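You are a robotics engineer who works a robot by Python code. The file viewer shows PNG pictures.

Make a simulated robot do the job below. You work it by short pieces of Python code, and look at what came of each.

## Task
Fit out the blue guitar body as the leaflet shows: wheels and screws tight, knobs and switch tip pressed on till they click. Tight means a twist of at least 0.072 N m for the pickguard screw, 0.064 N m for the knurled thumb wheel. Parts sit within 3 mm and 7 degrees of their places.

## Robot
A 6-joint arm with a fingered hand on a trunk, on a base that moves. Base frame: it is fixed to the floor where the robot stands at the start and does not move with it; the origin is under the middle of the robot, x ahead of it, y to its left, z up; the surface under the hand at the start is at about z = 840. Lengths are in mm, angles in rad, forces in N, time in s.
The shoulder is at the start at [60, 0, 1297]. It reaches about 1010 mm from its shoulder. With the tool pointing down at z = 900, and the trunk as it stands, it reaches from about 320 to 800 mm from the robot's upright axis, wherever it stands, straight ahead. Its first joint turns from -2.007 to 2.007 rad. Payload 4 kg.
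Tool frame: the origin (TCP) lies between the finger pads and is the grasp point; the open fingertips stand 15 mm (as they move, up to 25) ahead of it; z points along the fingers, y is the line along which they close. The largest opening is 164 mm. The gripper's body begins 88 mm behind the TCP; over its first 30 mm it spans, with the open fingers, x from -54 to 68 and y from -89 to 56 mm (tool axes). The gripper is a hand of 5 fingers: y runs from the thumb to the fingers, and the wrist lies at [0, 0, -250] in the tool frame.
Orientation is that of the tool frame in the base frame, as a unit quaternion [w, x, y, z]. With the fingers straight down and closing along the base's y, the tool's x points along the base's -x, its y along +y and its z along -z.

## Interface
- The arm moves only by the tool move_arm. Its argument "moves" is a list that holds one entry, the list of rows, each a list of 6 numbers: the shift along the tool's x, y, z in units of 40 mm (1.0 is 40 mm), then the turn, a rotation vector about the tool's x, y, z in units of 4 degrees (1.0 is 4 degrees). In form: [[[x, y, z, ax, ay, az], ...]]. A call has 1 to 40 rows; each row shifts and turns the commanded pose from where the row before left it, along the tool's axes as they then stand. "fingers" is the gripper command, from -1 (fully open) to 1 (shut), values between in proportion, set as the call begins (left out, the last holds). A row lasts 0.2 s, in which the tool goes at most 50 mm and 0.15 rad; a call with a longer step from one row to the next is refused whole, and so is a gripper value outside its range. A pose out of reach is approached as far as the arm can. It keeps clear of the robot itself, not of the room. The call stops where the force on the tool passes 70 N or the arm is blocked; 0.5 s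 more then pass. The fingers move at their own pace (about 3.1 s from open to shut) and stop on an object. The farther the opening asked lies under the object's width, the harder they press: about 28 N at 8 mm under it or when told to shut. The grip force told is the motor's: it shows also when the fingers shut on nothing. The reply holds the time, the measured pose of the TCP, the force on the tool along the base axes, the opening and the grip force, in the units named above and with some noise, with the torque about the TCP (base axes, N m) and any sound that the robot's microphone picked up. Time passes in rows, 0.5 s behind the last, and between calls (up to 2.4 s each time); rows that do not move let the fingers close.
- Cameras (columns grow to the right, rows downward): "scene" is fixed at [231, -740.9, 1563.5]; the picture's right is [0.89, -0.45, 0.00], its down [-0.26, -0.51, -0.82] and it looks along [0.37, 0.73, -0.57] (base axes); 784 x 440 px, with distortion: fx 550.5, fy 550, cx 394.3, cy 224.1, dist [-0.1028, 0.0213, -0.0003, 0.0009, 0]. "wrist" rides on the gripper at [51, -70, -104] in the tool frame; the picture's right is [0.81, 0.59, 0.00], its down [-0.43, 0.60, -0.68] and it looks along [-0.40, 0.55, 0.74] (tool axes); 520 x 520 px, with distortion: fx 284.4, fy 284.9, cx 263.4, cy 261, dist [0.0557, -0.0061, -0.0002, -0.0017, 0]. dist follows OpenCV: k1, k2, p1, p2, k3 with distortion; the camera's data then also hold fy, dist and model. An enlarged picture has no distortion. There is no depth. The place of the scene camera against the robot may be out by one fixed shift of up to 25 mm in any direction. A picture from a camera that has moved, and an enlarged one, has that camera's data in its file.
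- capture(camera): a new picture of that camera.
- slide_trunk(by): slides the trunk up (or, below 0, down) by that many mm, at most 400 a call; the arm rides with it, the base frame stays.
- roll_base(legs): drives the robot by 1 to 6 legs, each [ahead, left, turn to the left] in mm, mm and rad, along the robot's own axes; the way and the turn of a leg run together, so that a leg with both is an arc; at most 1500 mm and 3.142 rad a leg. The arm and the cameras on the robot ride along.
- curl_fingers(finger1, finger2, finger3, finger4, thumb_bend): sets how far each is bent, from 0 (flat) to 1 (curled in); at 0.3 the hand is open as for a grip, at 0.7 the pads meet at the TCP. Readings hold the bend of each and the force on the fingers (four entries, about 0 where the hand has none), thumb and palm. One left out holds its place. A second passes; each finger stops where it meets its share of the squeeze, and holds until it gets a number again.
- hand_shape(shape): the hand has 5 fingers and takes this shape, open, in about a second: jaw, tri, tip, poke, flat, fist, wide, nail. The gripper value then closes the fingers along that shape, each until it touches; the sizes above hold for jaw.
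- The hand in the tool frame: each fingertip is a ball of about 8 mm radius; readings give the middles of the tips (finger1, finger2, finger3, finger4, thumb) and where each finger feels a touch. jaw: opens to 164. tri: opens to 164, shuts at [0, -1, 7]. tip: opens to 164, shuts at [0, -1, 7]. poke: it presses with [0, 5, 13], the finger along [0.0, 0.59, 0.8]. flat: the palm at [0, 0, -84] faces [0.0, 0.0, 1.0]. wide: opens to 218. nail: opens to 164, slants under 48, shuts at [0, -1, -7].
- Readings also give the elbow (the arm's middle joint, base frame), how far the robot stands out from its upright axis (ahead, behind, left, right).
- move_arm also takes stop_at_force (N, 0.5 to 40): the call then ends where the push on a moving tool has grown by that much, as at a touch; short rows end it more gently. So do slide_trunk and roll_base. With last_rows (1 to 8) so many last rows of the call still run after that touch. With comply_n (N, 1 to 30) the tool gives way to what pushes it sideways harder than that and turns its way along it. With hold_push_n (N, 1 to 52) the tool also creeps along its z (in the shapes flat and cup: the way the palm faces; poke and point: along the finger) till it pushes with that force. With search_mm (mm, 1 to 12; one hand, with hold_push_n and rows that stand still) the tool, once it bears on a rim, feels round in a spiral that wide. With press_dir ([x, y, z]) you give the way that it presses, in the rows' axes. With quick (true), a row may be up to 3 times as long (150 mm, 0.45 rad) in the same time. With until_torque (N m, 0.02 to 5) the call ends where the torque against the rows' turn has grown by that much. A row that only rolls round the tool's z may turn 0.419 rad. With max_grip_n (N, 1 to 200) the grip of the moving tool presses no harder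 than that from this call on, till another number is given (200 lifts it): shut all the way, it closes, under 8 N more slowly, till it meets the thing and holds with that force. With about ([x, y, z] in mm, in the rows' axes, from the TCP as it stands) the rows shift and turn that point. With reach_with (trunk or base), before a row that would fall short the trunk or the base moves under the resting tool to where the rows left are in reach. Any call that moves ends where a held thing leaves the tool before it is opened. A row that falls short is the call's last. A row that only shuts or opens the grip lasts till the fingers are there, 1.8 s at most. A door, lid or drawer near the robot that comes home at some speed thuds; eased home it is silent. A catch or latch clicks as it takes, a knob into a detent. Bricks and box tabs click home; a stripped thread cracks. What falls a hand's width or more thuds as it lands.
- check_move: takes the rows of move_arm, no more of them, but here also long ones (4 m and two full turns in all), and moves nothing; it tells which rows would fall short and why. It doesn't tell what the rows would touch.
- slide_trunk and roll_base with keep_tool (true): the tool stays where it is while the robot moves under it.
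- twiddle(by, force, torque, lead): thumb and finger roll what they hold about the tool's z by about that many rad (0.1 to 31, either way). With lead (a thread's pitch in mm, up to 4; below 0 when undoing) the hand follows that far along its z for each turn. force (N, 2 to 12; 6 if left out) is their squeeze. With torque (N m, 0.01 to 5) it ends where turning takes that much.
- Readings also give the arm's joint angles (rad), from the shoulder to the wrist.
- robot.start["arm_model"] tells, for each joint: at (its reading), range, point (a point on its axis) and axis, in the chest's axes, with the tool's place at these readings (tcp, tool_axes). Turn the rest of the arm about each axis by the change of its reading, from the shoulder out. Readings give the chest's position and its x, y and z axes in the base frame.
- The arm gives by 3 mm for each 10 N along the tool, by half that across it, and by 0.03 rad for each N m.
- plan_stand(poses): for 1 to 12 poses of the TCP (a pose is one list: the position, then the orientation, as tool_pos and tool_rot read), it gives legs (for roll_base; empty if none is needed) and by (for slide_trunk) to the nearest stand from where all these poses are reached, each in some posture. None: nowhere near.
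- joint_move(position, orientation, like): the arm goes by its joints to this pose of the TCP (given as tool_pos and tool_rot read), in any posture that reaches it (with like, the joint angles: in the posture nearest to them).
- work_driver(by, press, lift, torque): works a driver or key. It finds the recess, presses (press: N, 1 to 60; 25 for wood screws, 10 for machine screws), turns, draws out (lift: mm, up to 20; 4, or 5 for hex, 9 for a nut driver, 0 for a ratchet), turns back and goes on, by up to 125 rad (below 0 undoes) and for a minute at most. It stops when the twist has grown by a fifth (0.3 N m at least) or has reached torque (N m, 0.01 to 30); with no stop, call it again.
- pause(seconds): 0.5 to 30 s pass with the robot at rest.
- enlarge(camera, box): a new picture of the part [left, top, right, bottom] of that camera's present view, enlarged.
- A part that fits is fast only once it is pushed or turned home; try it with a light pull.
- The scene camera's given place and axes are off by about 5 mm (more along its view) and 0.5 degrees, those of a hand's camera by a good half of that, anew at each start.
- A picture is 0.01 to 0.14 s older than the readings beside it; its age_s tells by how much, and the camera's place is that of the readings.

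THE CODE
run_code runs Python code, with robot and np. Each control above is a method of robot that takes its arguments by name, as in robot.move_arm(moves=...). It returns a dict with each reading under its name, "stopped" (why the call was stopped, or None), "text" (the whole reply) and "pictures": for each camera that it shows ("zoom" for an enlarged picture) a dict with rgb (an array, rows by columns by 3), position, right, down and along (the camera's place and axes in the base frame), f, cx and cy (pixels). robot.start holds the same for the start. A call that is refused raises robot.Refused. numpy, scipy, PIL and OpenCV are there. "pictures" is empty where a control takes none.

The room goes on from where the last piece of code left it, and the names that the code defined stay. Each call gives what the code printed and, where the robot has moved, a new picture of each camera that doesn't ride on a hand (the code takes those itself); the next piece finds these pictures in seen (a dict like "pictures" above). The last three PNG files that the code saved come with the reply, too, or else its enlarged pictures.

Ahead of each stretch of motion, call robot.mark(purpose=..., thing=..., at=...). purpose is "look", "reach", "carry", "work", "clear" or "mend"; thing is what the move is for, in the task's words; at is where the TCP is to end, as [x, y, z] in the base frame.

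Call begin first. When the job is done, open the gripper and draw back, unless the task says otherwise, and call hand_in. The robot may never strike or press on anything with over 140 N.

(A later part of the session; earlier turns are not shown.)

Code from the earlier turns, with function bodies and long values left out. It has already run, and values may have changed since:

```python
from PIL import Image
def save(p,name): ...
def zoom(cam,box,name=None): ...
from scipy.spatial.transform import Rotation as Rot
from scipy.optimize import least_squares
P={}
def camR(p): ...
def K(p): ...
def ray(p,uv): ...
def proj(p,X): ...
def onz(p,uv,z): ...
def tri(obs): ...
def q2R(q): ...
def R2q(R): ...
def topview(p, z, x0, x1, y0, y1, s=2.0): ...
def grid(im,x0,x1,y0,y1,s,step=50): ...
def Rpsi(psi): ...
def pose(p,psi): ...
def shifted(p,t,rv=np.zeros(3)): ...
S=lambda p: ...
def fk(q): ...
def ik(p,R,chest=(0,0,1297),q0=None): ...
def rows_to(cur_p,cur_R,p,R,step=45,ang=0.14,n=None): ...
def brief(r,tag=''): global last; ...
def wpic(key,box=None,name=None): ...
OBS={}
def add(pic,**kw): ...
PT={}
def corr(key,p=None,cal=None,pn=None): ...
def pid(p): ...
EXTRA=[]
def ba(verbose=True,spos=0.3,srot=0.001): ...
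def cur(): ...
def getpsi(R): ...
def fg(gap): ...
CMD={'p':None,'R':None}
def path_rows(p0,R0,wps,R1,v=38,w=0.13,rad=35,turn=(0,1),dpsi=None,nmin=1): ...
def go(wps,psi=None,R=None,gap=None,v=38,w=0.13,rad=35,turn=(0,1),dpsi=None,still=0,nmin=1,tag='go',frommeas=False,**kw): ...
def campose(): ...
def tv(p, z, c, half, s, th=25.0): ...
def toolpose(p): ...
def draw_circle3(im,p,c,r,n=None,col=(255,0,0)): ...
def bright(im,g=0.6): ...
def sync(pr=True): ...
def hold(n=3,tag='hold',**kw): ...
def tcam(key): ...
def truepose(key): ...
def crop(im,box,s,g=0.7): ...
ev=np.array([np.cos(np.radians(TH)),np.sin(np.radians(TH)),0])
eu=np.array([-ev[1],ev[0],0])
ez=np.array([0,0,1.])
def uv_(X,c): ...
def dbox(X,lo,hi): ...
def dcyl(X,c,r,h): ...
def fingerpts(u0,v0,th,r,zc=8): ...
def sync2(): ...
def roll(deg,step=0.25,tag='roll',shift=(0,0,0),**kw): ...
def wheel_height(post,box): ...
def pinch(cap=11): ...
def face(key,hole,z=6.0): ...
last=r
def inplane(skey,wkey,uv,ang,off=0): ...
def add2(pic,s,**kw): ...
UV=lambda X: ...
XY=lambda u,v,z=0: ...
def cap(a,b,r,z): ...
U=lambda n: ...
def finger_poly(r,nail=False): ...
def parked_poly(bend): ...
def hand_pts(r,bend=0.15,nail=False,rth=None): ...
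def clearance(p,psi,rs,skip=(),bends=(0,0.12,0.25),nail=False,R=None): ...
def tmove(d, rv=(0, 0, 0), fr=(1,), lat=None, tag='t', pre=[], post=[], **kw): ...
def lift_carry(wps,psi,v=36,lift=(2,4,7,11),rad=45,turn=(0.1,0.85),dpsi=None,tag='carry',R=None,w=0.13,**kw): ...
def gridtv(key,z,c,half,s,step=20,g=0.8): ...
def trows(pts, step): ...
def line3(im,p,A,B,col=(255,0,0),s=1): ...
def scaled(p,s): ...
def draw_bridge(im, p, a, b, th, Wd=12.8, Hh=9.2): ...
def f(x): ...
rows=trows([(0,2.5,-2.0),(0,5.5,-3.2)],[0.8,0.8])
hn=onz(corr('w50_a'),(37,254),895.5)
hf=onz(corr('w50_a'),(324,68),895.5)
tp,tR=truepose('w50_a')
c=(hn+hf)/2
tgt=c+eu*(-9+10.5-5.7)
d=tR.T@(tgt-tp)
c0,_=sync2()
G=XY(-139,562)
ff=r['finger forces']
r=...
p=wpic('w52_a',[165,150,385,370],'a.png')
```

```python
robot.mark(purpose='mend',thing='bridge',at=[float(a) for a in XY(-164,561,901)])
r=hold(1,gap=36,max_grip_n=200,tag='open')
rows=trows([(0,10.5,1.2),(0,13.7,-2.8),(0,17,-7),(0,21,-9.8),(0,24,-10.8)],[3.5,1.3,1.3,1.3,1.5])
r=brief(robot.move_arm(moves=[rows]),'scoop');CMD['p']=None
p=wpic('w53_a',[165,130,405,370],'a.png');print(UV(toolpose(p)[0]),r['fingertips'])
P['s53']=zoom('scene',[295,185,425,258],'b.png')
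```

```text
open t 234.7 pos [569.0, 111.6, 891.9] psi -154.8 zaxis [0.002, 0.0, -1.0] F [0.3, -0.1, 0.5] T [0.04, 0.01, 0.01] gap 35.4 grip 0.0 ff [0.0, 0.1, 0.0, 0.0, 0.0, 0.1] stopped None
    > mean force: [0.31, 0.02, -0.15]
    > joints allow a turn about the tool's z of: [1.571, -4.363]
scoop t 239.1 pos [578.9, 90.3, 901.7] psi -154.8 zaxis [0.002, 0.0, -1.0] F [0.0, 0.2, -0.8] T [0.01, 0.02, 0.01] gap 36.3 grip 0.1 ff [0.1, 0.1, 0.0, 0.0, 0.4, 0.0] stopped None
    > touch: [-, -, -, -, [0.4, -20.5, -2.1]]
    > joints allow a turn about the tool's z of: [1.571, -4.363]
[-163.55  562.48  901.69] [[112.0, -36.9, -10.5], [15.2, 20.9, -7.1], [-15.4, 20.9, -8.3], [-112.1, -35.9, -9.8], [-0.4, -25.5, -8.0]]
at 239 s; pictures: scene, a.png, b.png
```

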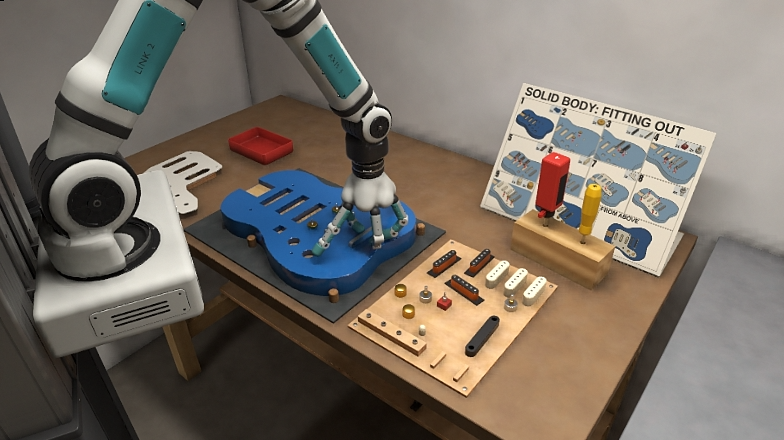

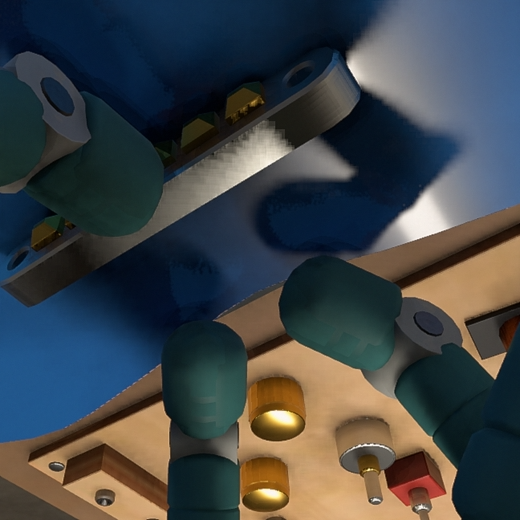

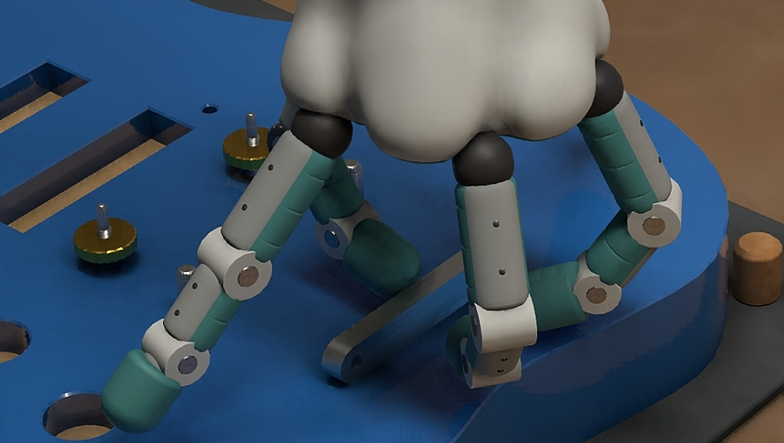

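```python
rows=trows([(0,4,-0.5),(0,10,-0.5)],[1.0,1.2])
r=brief(robot.move_arm(moves=[rows]),'scoop');CMD['p']=None
p=wpic('w54_a',[165,130,405,370],'a.png');print(UV(toolpose(p)[0]),r['fingertips'])
P['s54']=zoom('scene',[295,185,425,258],'b.png')
```

```text
scoop t 241.4 pos [581.0, 81.3, 900.9] psi -154.8 zaxis [0.002, 0.0, -1.0] F [0.8, 0.0, 0.1] T [0.0, 0.03, 0.02] gap 36.3 grip 0.1 ff [0.0, 0.0, 0.0, 0.0, 0.3, 0.0] stopped None
    > joints allow a turn about the tool's z of: [1.571, -4.363]
[-170.38  561.21  901.63] [[112.0, -36.9, -10.5], [15.2, 20.9, -7.1], [-15.4, 20.9, -8.3], [-112.1, -35.9, -9.8], [-0.4, -25.5, -8.0]]
at 241 s; pictures: scene, a.png, b.png
```

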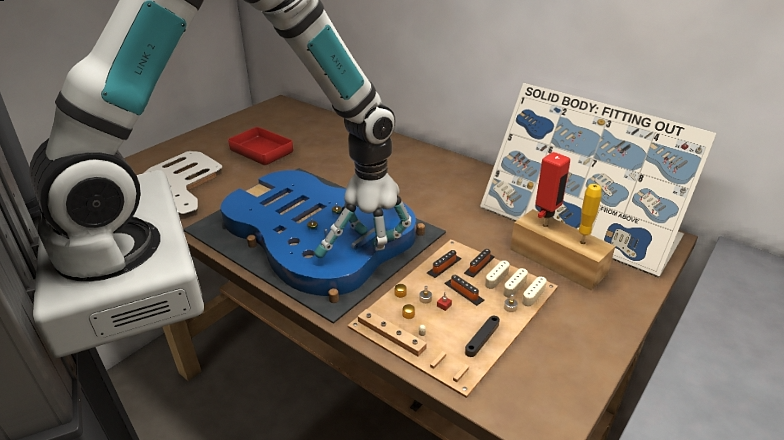

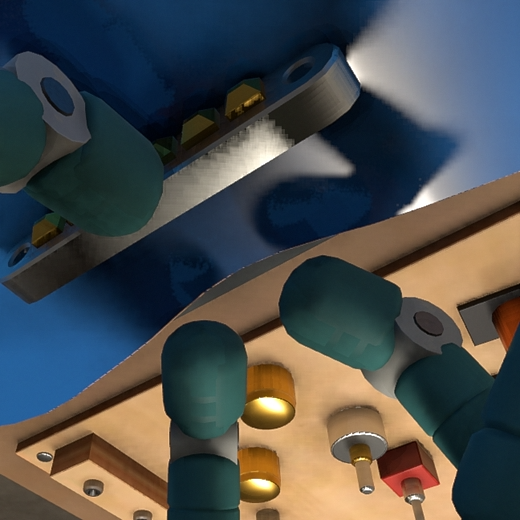

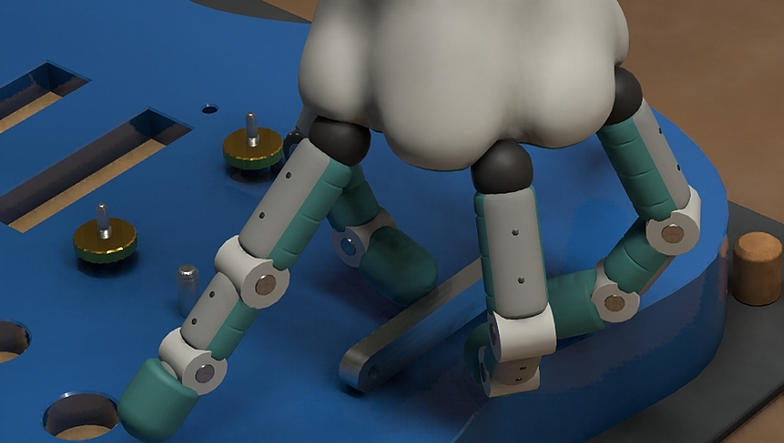

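```python
p=wpic('w54_b',[265,135,352,222]);q=wpic('w54_c',[150,200,250,300])
Image.fromarray(np.hstack([bright(p['rgb'],0.55),bright(q['rgb'],0.55)])).save('a.png')
Image.fromarray(crop(P['s54']['rgb'],[320,240,500,410],5,0.55)).save('b.png')
```

```text
at 241 s; pictures: a.png, b.png
```

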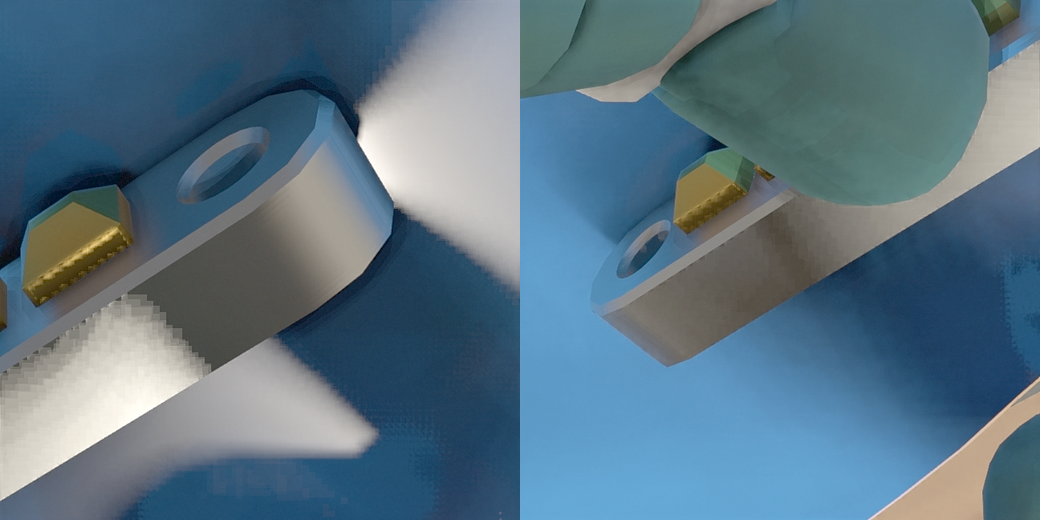

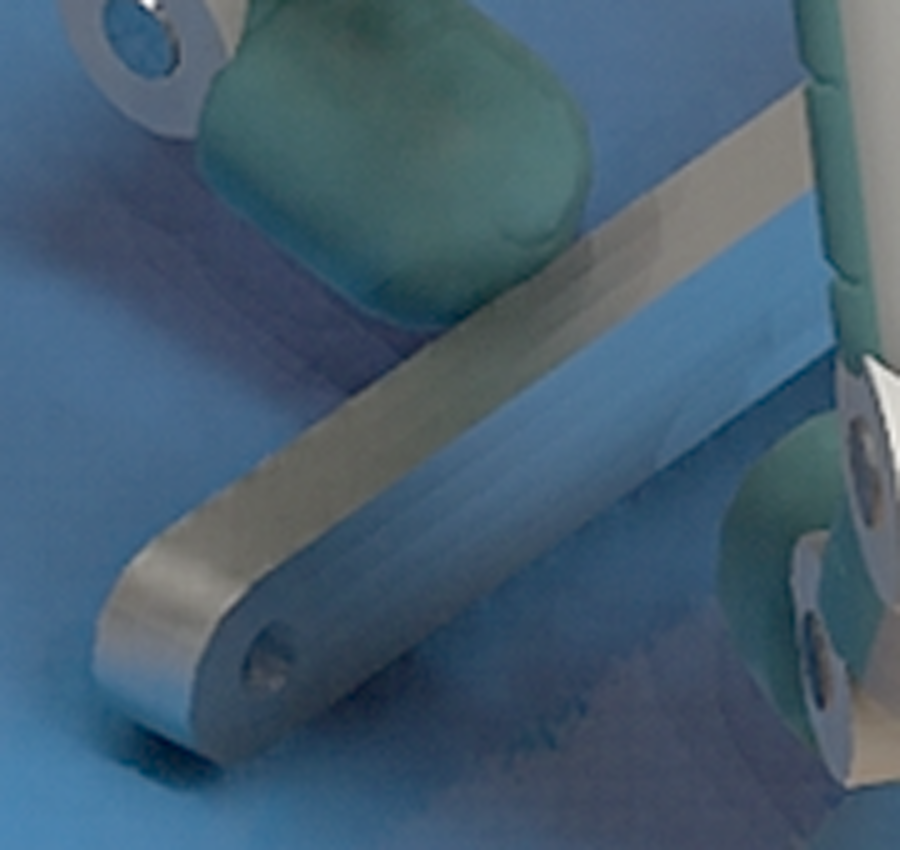

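```python
def fit_bridge(E,Hl,x0,ground):
    def parts(x):
        a=XY(x[0],x[1],x[2]);b=XY(x[3],x[4],x[2]);th=x[5]
        e=(b-a)/np.linalg.norm(b-a);side=np.cross(e,ez);return a,b,np.cos(th)*ez+np.sin(th)*side,np.cos(th)*side-np.sin(th)*ez
    def f(x):
        a,b,n,t=parts(x);r=[]
        for p,(st,sn),pts in E:
            o=st*7*t-sn*9*n;u1,u2=proj(p,[a+o,b+o]);d=(u2-u1)/np.linalg.norm(u2-u1)
            r+=[(q[0]-u1[0])*d[1]-(q[1]-u1[1])*d[0] for q in pts]
        for p,i,sn,q in Hl: r+=list(proj(p,(a,b)[i]-sn*9*n)-q)
        r.append((np.linalg.norm(b-a)-74)*5)
        if ground: r.append(((a+7*t)[2]-888.55)*3)
        return r
    s=least_squares(f,x0);print(s.x[:5],np.degrees(s.x[5]),np.round(s.fun,1));return parts(s.x)
pb,pc,ps=corr('w54_b'),corr('w54_c'),corr('s54')
c5=lambda x,y:(320+x/5-.4,240+y/5-.4)
a_,b_,n_,t_=fit_bridge([(pb,(-1,0),[(20,487),(270,338)]),(pc,(-1,0),[(200,342),(480,172)]),(ps,(-1,0),[c5(300,550),c5(780,215)]),(ps,(1,0),[c5(400,665),c5(800,372)])],
   [(pb,1,1,(223,166)),(pc,0,1,(124,249)),(ps,0,0,c5(269,655))],[-160,525,895.5,-160,599,1.6],True)
tp,tR=truepose('w54_b');print(UV(tp),UV(tp+tR@np.array([-0.4,-25.5,-7.6])))
```

```text
[-159.48  524.5   895.52 -159.25  598.76] 90.54276302541496 [ 1.7 -0.5 -0.6 -0.4 -0.2 -0.7 -1.9 -0.7 -0.4  0.1  1.2 -0.3 -0.9  1.5  1.3 -0.1]
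[-170.38  561.21  901.63] [-144.88  560.81  909.21]
at 241 s; pictures: none, as the robot has not moved
```

```python
rows=trows([(2,-4,0),(5.8,-7.5,3),(5.8,-7.5,9.8),(5.8,-0.5,9.8)],[2.5,3,3.5,1.5])
r=brief(robot.move_arm(moves=[rows]),'under');CMD['p']=None
p=wpic('w55_a',[165,130,405,370],'a.png');print(UV(toolpose(p)[0]),r['fingertips'])
P['s55']=zoom('scene',[295,185,425,258]);Image.fromarray(crop(P['s55']['rgb'],[320,240,500,410],5,0.55)).save('b.png')
```

```text
under t 243.8 pos [588.0, 83.2, 891.6] psi -154.8 zaxis [0.002, 0.0, -1.0] F [0.5, 0.2, 0.6] T [0.01, 0.01, 0.02] gap 36.3 grip 0.1 ff [0.0, 0.0, 0.0, 0.0, 0.2, 0.0] stopped None
    > joints allow a turn about the tool's z of: [1.571, -4.363]
[-171.32  566.4   890.37] [[112.0, -36.9, -10.5], [15.2, 20.9, -7.1], [-15.4, 20.9, -8.3], [-112.1, -35.9, -9.8], [-0.4, -25.5, -8.0]]
at 244 s; pictures: scene, a.png, b.png
```

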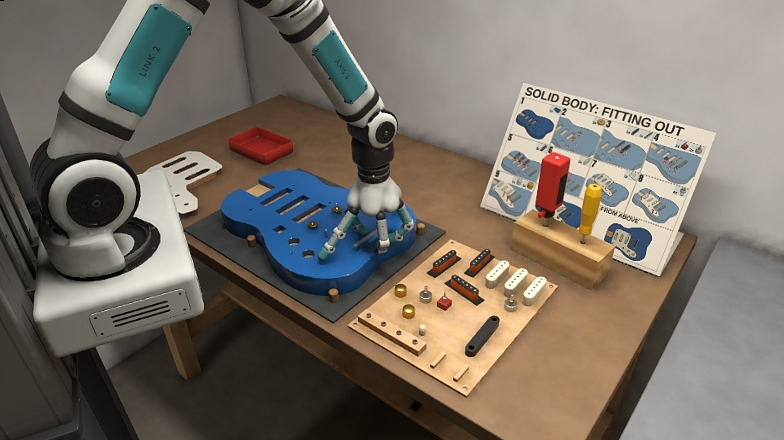

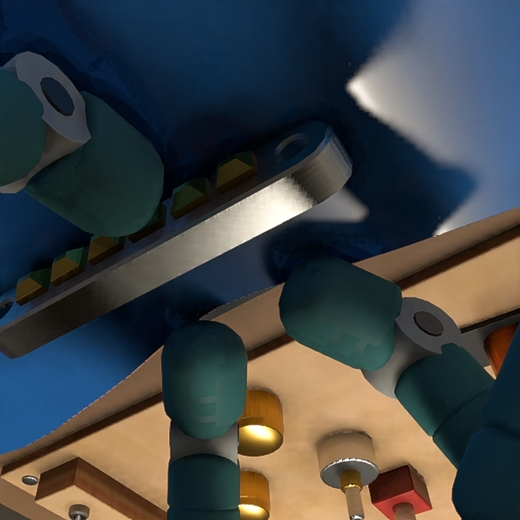

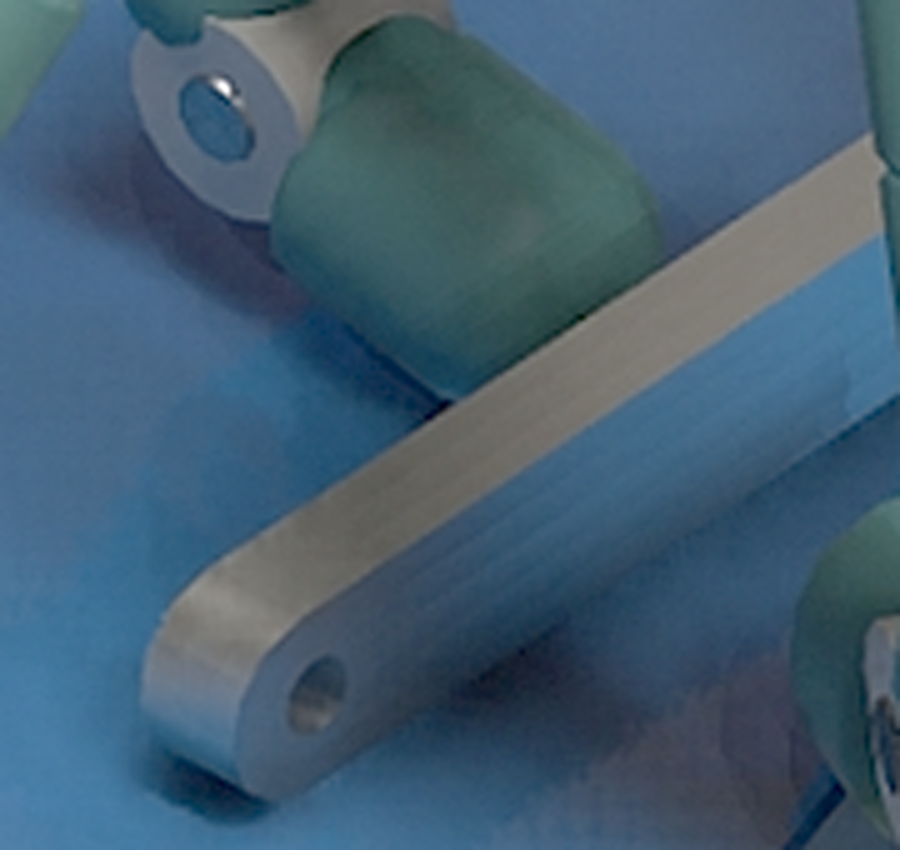

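```python
rows=trows([(0,3.2,-5.2)],[1.0])
r=brief(robot.move_arm(moves=[rows]),'scoop');CMD['p']=None
p=wpic('w56_a',[165,130,405,370],'a.png');print(UV(toolpose(p)[0]),r['fingertips'])
P['s56']=zoom('scene',[295,185,425,258]);Image.fromarray(crop(P['s56']['rgb'],[320,240,500,410],5,0.55)).save('b.png')
```

```text
scoop t 245.4 pos [589.6, 81.2, 897.5] psi -154.8 zaxis [0.002, 0.0, -1.0] F [-0.1, -0.6, 0.2] T [0.0, 0.02, -0.04] gap 36.3 grip 0.0 ff [0.0, 0.0, 0.1, 0.0, 0.2, 0.1] stopped None
    > joints allow a turn about the tool's z of: [1.571, -4.363]
[-176.61  568.61  895.66] [[112.0, -36.9, -10.5], [15.2, 20.9, -7.1], [-15.4, 20.9, -8.3], [-112.1, -35.9, -9.8], [-0.4, -25.5, -8.0]]
at 245 s; pictures: scene, a.png, b.png
```

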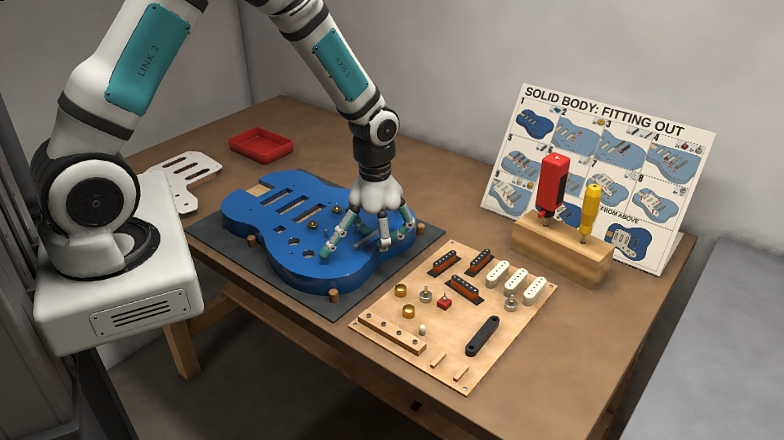

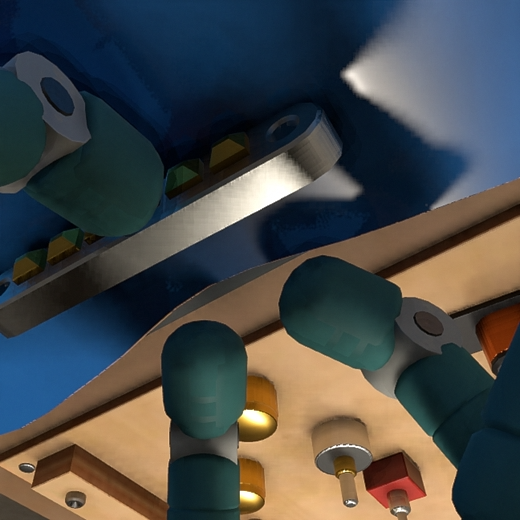

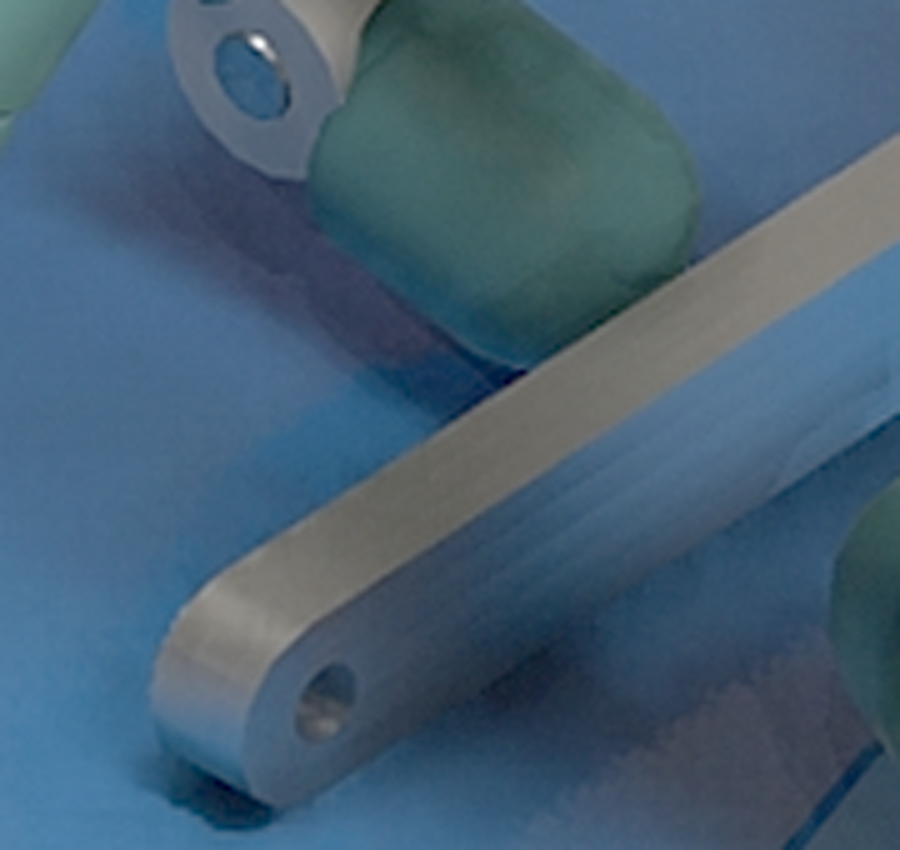

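```python
p=wpic('w56_b',[140,150,340,350],'a.png')
Image.fromarray(gridtv('s41w',888.5,(180,557),(60,60),7,step=10)).save('b.png')
P['s_neck']=zoom('scene',[205,160,335,233],'c.png')
```

```text
at 245 s; pictures: a.png, b.png, c.png
```

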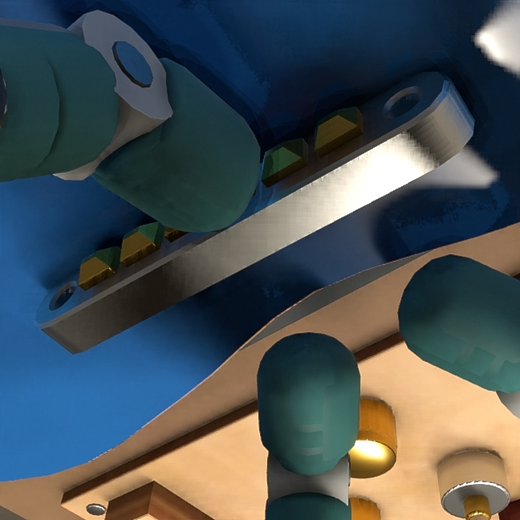

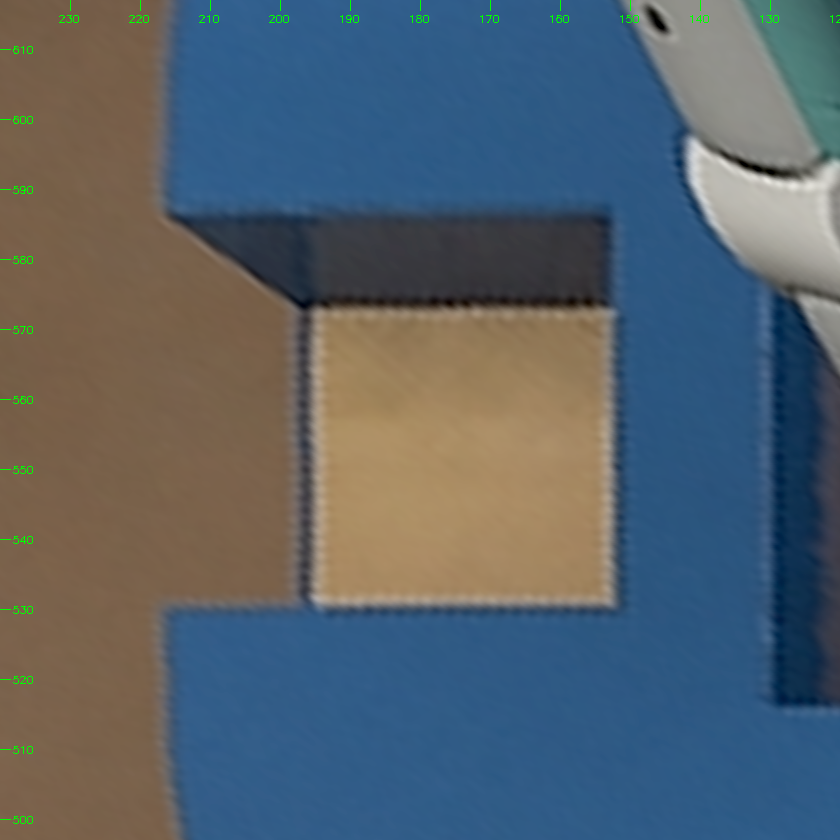

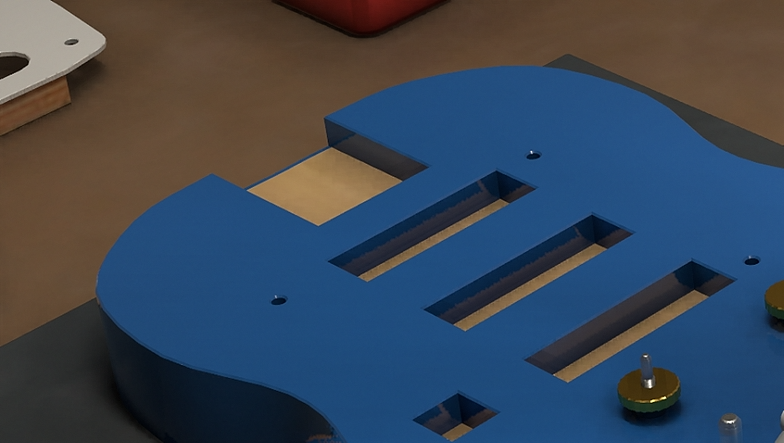

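```python
tp,tR=truepose('w56_b')
hn=onz(corr('w56_b'),(63,295),895.5);hf=onz(corr('w56_b'),(402,102),895.5);print(UV(hn),UV(hf),UV(tp))
e=(hf-hn)/np.linalg.norm(hf-hn);yaw=np.degrees(np.arctan2(e[1],e[0]))-180;print('psi',yaw,getpsi(tR))
c=(hn+hf)/2;side=np.cross(e,ez)
tgt=c+side*(9-10.5+5.5);tgt[2]=892.0;d=tR.T@(tgt-tp);print(d,UV(tgt))
robot.mark(purpose='mend',thing='bridge',at=[float(a) for a in tgt])
r=tmove(d,rv=(0,0,-(yaw-getpsi(tR))),fr=[0,0.2,0.4,0.4],lat=[0.4,0.4,0.2],tag='set')
r=hold(1,gap=0,max_grip_n=7,tag='close');print(r['fingertips'],r['bend'])
r=brief(robot.curl_fingers(finger1=0,finger4=0),'flat')
p=wpic('w57_a',[165,150,385,370],'a.png');print(UV(toolpose(p)[0]),getpsi(toolpose(p)[1]))
P['s57']=zoom('scene',[295,185,425,258],'b.png')
```

```text
[-158.47  525.23  895.5 ] [-161.61  598.98  895.5 ] [-176.61  568.61  895.66]
psi -157.33997748301064 -154.8369306812842
[ -6.67 -12.6    3.61] [-164.03  561.93  892.  ]
set t 246.4 pos [579.0, 88.8, 893.9] psi -157.3 zaxis [0.0, -0.002, -1.0] F [-0.1, 0.2, 0.7] T [-0.01, -0.01, 0.01] gap 36.3 grip 0.1 ff [0.0, 0.0, 0.0, 0.0, 0.0, 0.0] stopped None
    > joints allow a turn about the tool's z of: [1.571, -4.363]
close t 248.3 pos [578.9, 88.8, 893.8] psi -157.3 zaxis [0.0, -0.002, -1.0] F [0.2, -0.5, -1.0] T [-0.02, 0.1, -0.02] gap 10.4 grip 7.1 ff [0.2, 3.9, 3.6, 0.7, 6.0, 0.0] stopped None
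    > mean force: [0.09, -0.18, -0.12]
    > touch: [-, [5.3, 4.1, -3.2], [-6.0, 4.5, -4.2], [-102.8, -33.9, 4.1], [0.2, -8.6, -4.5]]
    > joints allow a turn about the tool's z of: [1.571, -4.363]
[[105.5, -34.0, -4.3], [6.5, 10.3, -6.9], [-6.6, 11.0, -8.0], [-102.7, -33.6, -2.8], [0.1, -14.1, -8.0]] [0.13, 0.73, 0.73, 0.14, 0.61]
flat t 249.3 pos [579.1, 88.8, 893.8] psi -157.3 zaxis [0.0, -0.002, -1.0] F [0.5, 0.5, 0.6] T [-0.03, -0.02, 0.01] gap 92.3 grip 7.0 ff [0.1, 4.0, 3.6, 0.1, 6.1, 0.1] stopped None
    > mean force: [0.11, 0.25, 0.26]
    > touch: [-, [5.7, 5.2, -3.5], [-6.6, 5.1, -3.8], -, [0.2, -9.3, -4.0]]
[-162.12  560.41  891.85] -157.4497336359896
at 249 s; pictures: scene, a.png, b.png
```

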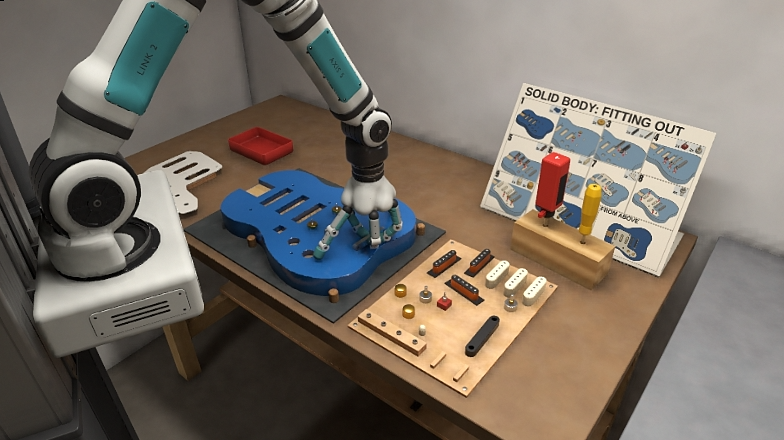

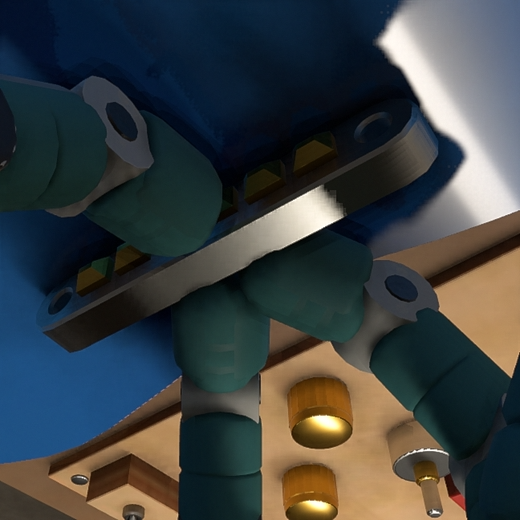

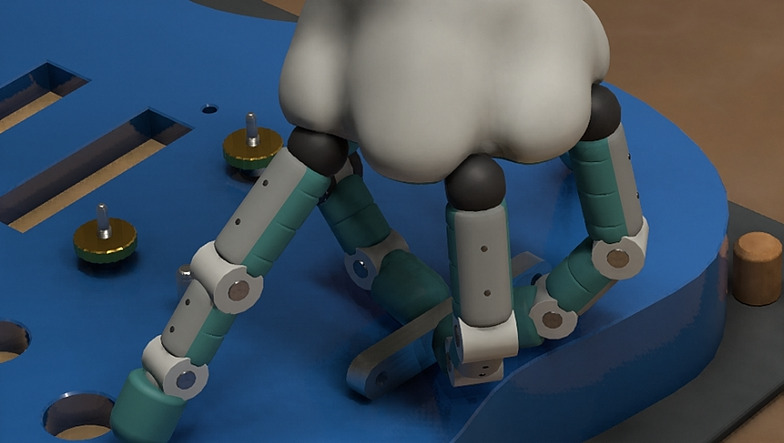

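```python
tc=tcam('w57_a');hf=onz(tc,(373,128),-3.5);hn=onz(tc,(60,301),-3.5);print(hf,hn)
Atool=(hf+hn)/2+np.array([0,9,7]);print(Atool)
Rt=Rot.from_rotvec(ev*np.radians(47)).as_matrix()@Rpsi(25.1)
if Rt[:,2]@eu>0: Rt=Rot.from_rotvec(-ev*np.radians(47)).as_matrix()@Rpsi(25.1)
print('z axis in uv',UV(Rt[:,2]),'y',UV(Rt[:,1]))
Pt=XY(193,558.4,888.5)-Rt@Atool;print(UV(Pt))
c0,R0_=sync2()
H=Pt+[0,0,22]
mid=XY(60,560,965)
rowsA=path_rows(c0,R0_,[c0+[0,0,55],mid,H+[0,0,35],H],Rt,v=22,w=0.135,rad=30,turn=(0.06,0.93),dpsi=182.5)
print(len(rowsA))
print(robot.check_move(moves=[rowsA])['text'])
# clearance along the way
pp,RR=c0.copy(),R0_.copy();low=[]
for r_ in rowsA:
    pp=pp+RR@np.array(r_[:3])*40;RR=RR@Rot.from_rotvec(np.radians(np.array(r_[3:])*4)).as_matrix()
    zs=[(X@RR.T+pp)[:,2]-rad for X,rad in hand_pts(13,0.1,True).values()]
    ends=[(pp+RR@np.array([s*44,0,3.5]))[2] for s in(1,-1)]
    low.append([round(UV(pp)[0]),round(min(z.min() for z in zs)),round(min(ends))])
print(low)
```

```text
[36.82 -4.75 -3.5 ] [-36.91  -5.99  -3.5 ]
[-0.05  3.63  3.5 ]
z axis in uv [-0.73 -0.   -0.68] y [ 0.68  0.   -0.73]
[193.08 558.35 893.54]
35
would fall short: row 26, 28, 30 (row 26: joint 5 at its end (1 is at the shoulder); short by 13.0 mm and 0.105 rad; the last pose is in reach with the trunk moved by 50.0 mm; with reach_with the robot looks for a place from which the rows are in reach)
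fingertips at the last pose, as now bent (base frame): [[337.0, 348.0, 946.0], [413.0, 419.0, 916.0], [425.0, 425.0, 916.0], [528.0, 438.0, 947.0], [426.0, 407.0, 934.0]]
[[-164, 895, 895], [-164, 911, 911], [-163, 926, 925], [-158, 938, 936], [-148, 945, 943], [-136, 948, 946], [-124, 949, 947], [-112, 949, 948], [-99, 950, 949], [-87, 951, 950], [-75, 951, 951], [-62, 952, 952], [-50, 953, 953], [-38, 953, 954], [-25, 954, 955], [-13, 954, 956], [-1, 955, 957], [12, 956, 958], [24, 956, 959], [36, 956, 960], [48, 955, 961], [61, 954, 961], [73, 953, 960], [85, 951, 959], [98, 949, 958], [110, 946, 957], [122, 944, 955], [135, 942, 954], [147, 940, 953], [159, 938, 952], [171, 935, 950], [183, 930, 946], [193, 917, 934], [193, 902, 918], [193, 897, 913]]
at 249 s; pictures: scene
```

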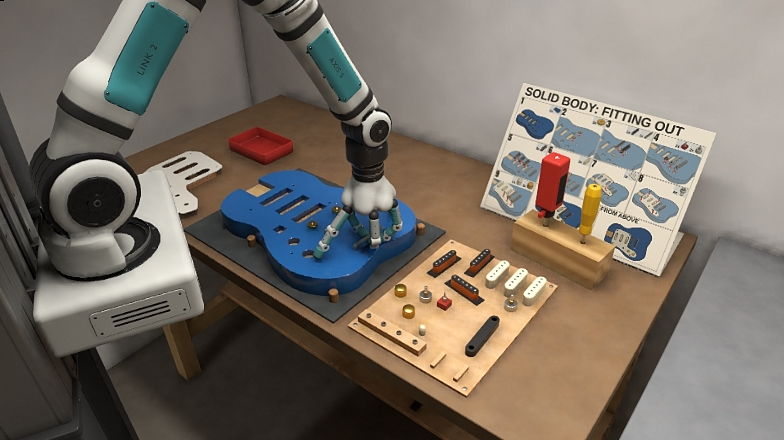

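```python
ch=np.array(last['chest position']);print(ch,last['joint angles'])
for dz in(0,50,70,100,130):
    out=[]
    for p_ in(Pt,Pt+[0,0,50]):
        q,e=ik(p_,Rt,chest=ch+[0,0,dz],q0=np.array([-1.0,0.8,0,1.3,0.5,1.2,-1.0]));out.append(q)
    q2,_=ik(XY(-41.6,465.6,915),Rpsi(-65),chest=ch+[0,0,dz])
    print(dz,out[0],out[1][5],'pot',q2[5])
```

```text
[  73.1  -14.1 1197.4] [-0.225, 0.562, 0.0, 2.053, -0.003, 0.527, 1.405]
0 [-1.22  1.06 -0.    1.34 -0.55  1.42 -0.51] 1.466919218452082 pot 0.4204568509398908
50 [-1.22  1.17 -0.    1.27 -0.55  1.38 -0.48] 1.4170501390795116 pot 0.29128387777556564
70 [-1.22  1.22  0.    1.24 -0.56  1.36 -0.47] 1.3998769114565954 pot 0.24378165619808567
100 [-1.22  1.29  0.    1.19 -0.56  1.35 -0.46] 1.3773581744496182 pot 0.17777030837461813
130 [-1.22  1.36  0.    1.13 -0.56  1.34 -0.46] 1.3590350686216792 pot 0.1185650575122457
at 249 s; pictures: none, as the robot has not moved
```

```python
Rt=Rot.from_rotvec(ev*np.radians(46)).as_matrix()@Rpsi(25.1)
if Rt[:,2]@eu>0: Rt=Rot.from_rotvec(-ev*np.radians(46)).as_matrix()@Rpsi(25.1)
Pt=XY(193,558.4,888.5)-Rt@Atool;H=Pt+[0,0,22]
robot.mark(purpose='mend',thing='bridge',at=[float(a) for a in Pt])
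r=brief(robot.slide_trunk(by=55),'trunk')
c0,R0_=sync2()
rowsA=path_rows(c0,R0_,[XY(60,560,950),H+[0,0,22],H],Rt,v=22,w=0.135,rad=20,turn=(0.0,0.97),dpsi=182.5)
t=robot.check_move(moves=[rowsA])['text'];print(len(rowsA),t)
ff=r['finger forces']
if t.startswith('every') and min(ff[1],ff[2],ff[4])>1:
    r=brief(robot.move_arm(moves=[rowsA]),'carry');CMD['p'],CMD['R']=H,Rt;print(r['joint angles'],r['fingertips'])
    p=wpic('w58',name='a.png');tp,tR=toolpose(p);print(UV(tp),UV(H),np.degrees(Rot.from_matrix(tR@Rt.T).as_rotvec()))
    wpic('w58_a',[165,150,385,370],'b.png')
    P['s58']=zoom('scene',[195,150,325,223],'c.png')
```

```text
trunk t 250.6 pos [577.4, 89.7, 949.1] psi -157.3 zaxis [0.0, -0.002, -1.0] F [0.9, -0.2, 0.1] T [0.0, 0.03, 0.03] gap 93.8 grip 7.0 ff [0.1, 3.9, 3.7, 0.1, 6.1, 0.0] stopped None
    > touch: [-, [5.8, 5.3, -2.9], [-6.3, 5.1, -4.2], -, [0.1, -8.5, -4.6]]
33 every row is in reach
fingertips at the last pose, as now bent (base frame): [[336.0, 347.0, 947.0], [413.0, 418.0, 916.0], [426.0, 425.0, 917.0], [528.0, 436.0, 947.0], [426.0, 407.0, 934.0]]
carry t 257.4 pos [425.8, 410.4, 918.8] psi 24.9 zaxis [0.308, -0.647, -0.697] F [-1.2, 0.2, -0.7] T [-0.01, 0.01, -0.03] gap 93.8 grip 7.5 ff [0.1, 4.1, 4.2, 0.0, 6.9, 0.1] stopped None
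    > touch: [-, [5.3, 5.6, -3.2], [-6.2, 5.3, -3.2], -, [-0.3, -8.9, -3.5]]
    > joints allow a turn about the tool's z of: [3.491, -2.443]
[-1.213, 1.093, 0.0, 1.344, -0.555, 1.358, -0.487] [[107.4, -34.8, -5.5], [6.5, 10.3, -6.9], [-6.6, 11.0, -8.0], [-104.7, -34.5, -4.0], [0.1, -14.1, -8.0]]
[191.3  560.39 918.3 ] [193.   558.35 915.54] [ 0.36 -0.23  0.09]
at 257 s; pictures: scene, a.png, b.png, c.png
```

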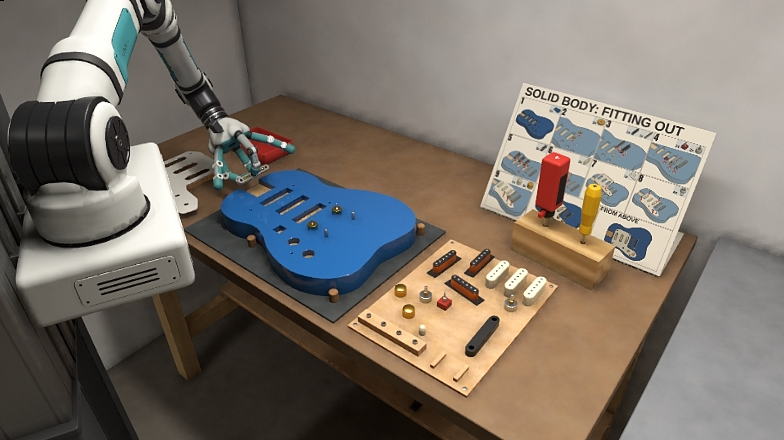

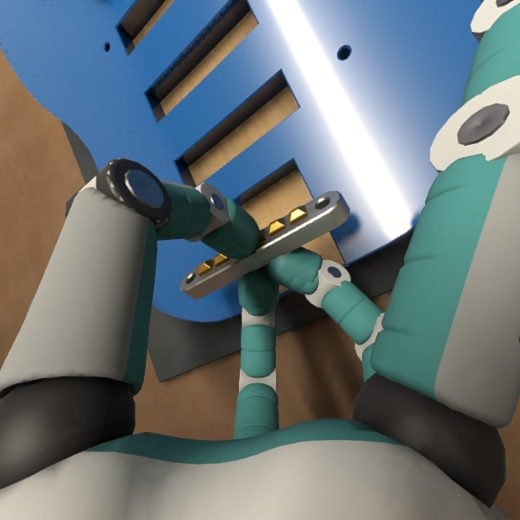

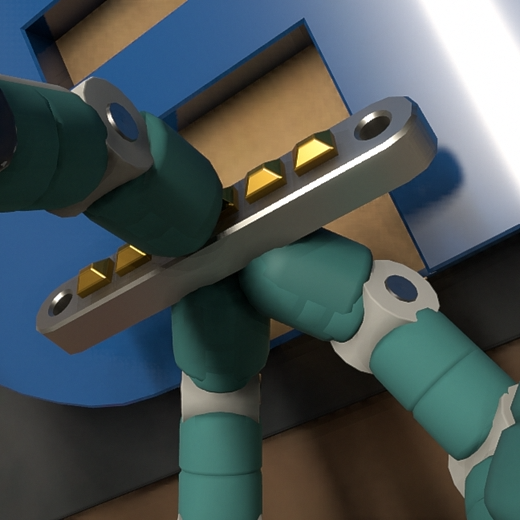

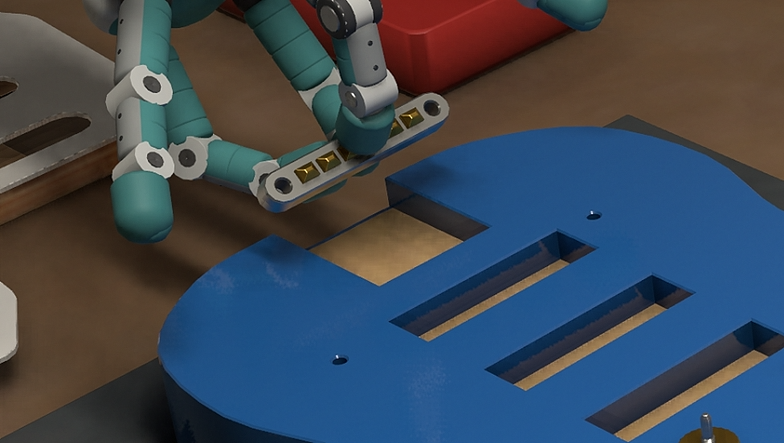

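```python
add('w58_a',hbN=(373,126),hbF=(60,302),nkNI=(304,17),nkNO=(424,278),k1FL=(22,27))
del OBS[('w58_a','k1FL')]
add('w58',h_NL=(344,52),h_FL=(107,47))
add('s58',hbN=(283,185),hbF=(432,107),nkNI=(380,286),nkNO=(276,236),h_NL=(340,359),h_FL=(594,215))
EXTRA.append(lambda X,c:np.array([X[n][2]-X['h_FR'][2] for n in('nkNI','nkNO','h_NL')])/0.2)
ba(verbose=False,spos=0.8,srot=0.003)
for n in('hbN','hbF','nkNI','nkNO','h_NL','h_FL'):print(n,U(n))
tp,tR=truepose('w58_a');print(tR.T@(PT['hbN']-tp),tR.T@(PT['hbF']-tp))
Aw=(PT['hbN']+PT['hbF'])/2+tR@np.array([0,9,7]);print('edge',UV(Aw),'tcp',UV(tp))
```

```text
wrist [ 2.99 -0.15  0.84] [ 0.17 -0.18 -0.19] sd [0.29 0.65 0.78] [0.08 0.09 0.08]
scene [ -0.29   9.21 -21.41] [0.38 0.24 0.54] cost 402.28821527459166 812
  off w3_b p1b [-3.71  1.33]
  off w58 h_FL [ 54.62 141.87]
  off s58 nkNO [-0.51 -5.19]
hbN [191.07 522.94 923.85]
hbF [191.11 596.5  925.7 ]
nkNI [152.27 531.13 889.32]
nkNO [217.35 532.67 889.24]
h_NL [122.78 488.07 889.37]
h_FL [125.93 617.93 889.57]
[36.97 -4.91 -3.99] [-36.6   -6.18  -4.89]
edge [192.37 559.77 913.45] tcp [191.79 559.93 917.71]
at 257 s; pictures: none, as the robot has not moved
```

```python
del OBS[('w58','h_FL')];add('w58',h_FR=(107,47));del OBS[('w58_a','nkNO')],OBS[('s58','nkNO')]
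EXTRA[-1]=lambda X,c:np.array([X[n][2]-X['h_FR'][2] for n in('nkNI','h_NL')])/0.2
ba(verbose=False,spos=0.8,srot=0.003)
for n in('hbN','hbF','nkNI','h_NL','h_FL','h_FR'):print(n,U(n))
tp,tR=truepose('w58_a')
Aw=(PT['hbN']+PT['hbF'])/2+tR@np.array([0,9,7]);print('edge',UV(Aw),'tcp',UV(tp))
dw=XY(192.5,558.4,PT['h_FR'][2]-2.5)-Aw;print(UV(dw))
# level the bridge about u as it goes down
tilt=np.arctan2(PT['hbF'][2]-PT['hbN'][2],74);print(np.degrees(tilt))
rvw=eu*tilt;  e_=Rot.from_rotvec(rvw).as_matrix()@(PT['hbF']-PT['hbN']);print(e_)
lat=tR.T@np.r_[dw[:2],0];dn=tR.T@np.array([0,0,dw[2]]);rv=np.degrees(tR.T@rvw)
fr=[0.16,0.18,0.18,0.14,0.1,0.06,0.05,0.05,0.04,0.04];la=[0.4,0.4,0.2]+[0]*7
rows=[[float(a) for a in np.r_[(lat*l+dn*f_)/40,rv*l/4]] for f_,l in zip(fr,la)]
r=brief(robot.move_arm(moves=[rows],stop_at_force=2.5),'set');CMD['p']=None
p=wpic('w59_a',[165,150,385,370],'b.png');print(UV(toolpose(p)[0]))
P['s59']=zoom('scene',[195,150,325,223],'c.png')
```

```text
wrist [ 3.11 -0.39  0.97] [ 0.2  -0.22 -0.17] sd [0.29 0.65 0.78] [0.08 0.09 0.08]
scene [ -1.34   9.59 -20.98] [0.33 0.2  0.51] cost 74.86197463762491 807
  off w3_b p1b [-3.66  1.36]
hbN [190.45 522.65 923.52]
hbF [190.27 596.34 925.76]
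nkNI [151.36 530.79 888.85]
h_NL [121.99 487.52 888.9 ]
h_FL [126.11 618.03 888.91]
h_FR [  3.17 615.41 888.85]
edge [191.62 559.56 913.31] tcp [191.46 559.67 918.29]
[  0.88  -1.16 -26.97]
1.7368721519368455
[66.84 31.11  0.01]
set t 259.7 pos [423.2, 411.3, 895.0] psi 26.9 zaxis [0.289, -0.653, -0.7] F [0.5, 0.9, 0.3] T [0.03, 0.0, -0.01] gap 93.8 grip 8.6 ff [0.0, 4.3, 4.4, 0.0, 7.7, 0.0] stopped stopped in row 9: the force on the tool changed by as much as was asked; the commanded pose now lies on the row's line, as far along as the tool got
    > touch: [-, [5.2, 4.5, -2.6], [-5.5, 5.2, -3.8], -, [-0.6, -9.0, -4.3]]
    > joints allow a turn about the tool's z of: [3.491, -2.443]
    > stopped in row 9: the force on the tool changed by as much as was asked; the commanded pose now lies on the row's line, as far along as the tool got
[192.24 557.48 894.33]
at 260 s; pictures: scene, b.png, c.png
```

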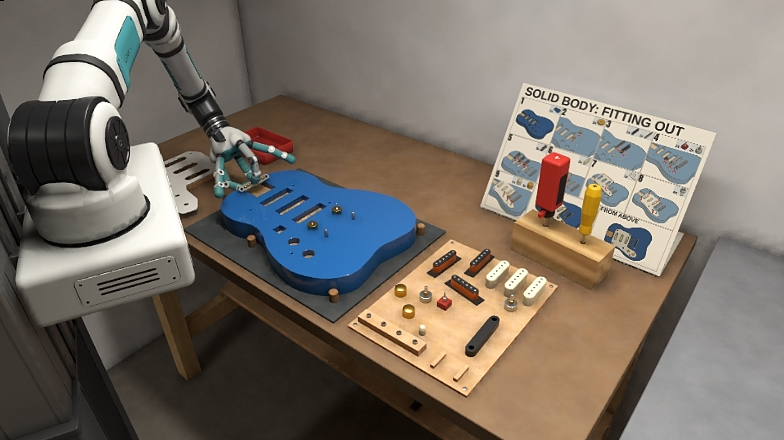

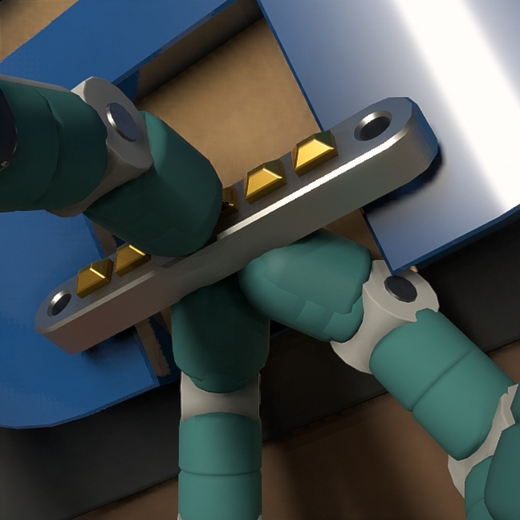

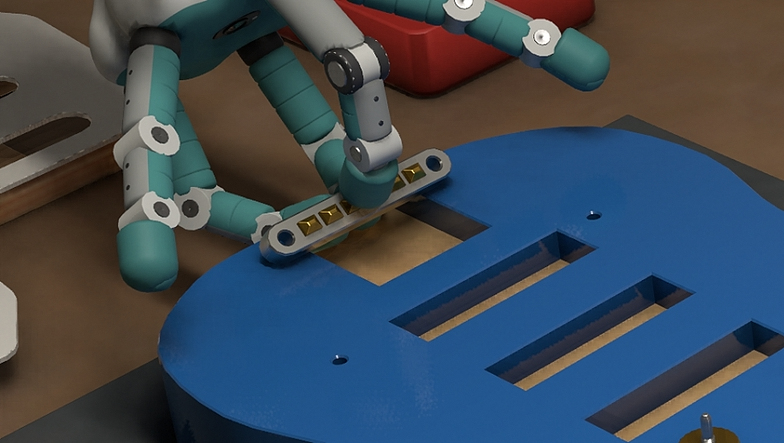

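```python
r=hold(1,gap=32,max_grip_n=200,tag='open');print(r['fingertips'])
p=wpic('w60_a',[165,150,405,390],'b.png');print(UV(toolpose(p)[0]))
P['s60']=zoom('scene',[195,150,325,223],'c.png')
```

```text
open t 261.4 pos [423.2, 411.1, 895.3] psi 26.7 zaxis [0.286, -0.653, -0.701] F [0.2, 1.6, 1.0] T [0.01, 0.03, -0.05] gap 35.3 grip 0.0 ff [0.0, 2.1, 0.3, 0.0, 0.0, 0.1] stopped None
    > mean force: [0.24, 0.78, 0.37]
    > touch: [-, [23.4, 24.9, -5.5], -, -, -]
    > joints allow a turn about the tool's z of: [3.491, -2.443]
[[112.6, -37.5, -10.4], [15.4, 23.2, -8.0], [-13.5, 19.6, -8.2], [-112.5, -36.1, -10.5], [-0.1, -24.3, -7.5]]
[191.96 557.37 894.64]
at 261 s; pictures: scene, b.png, c.png
```

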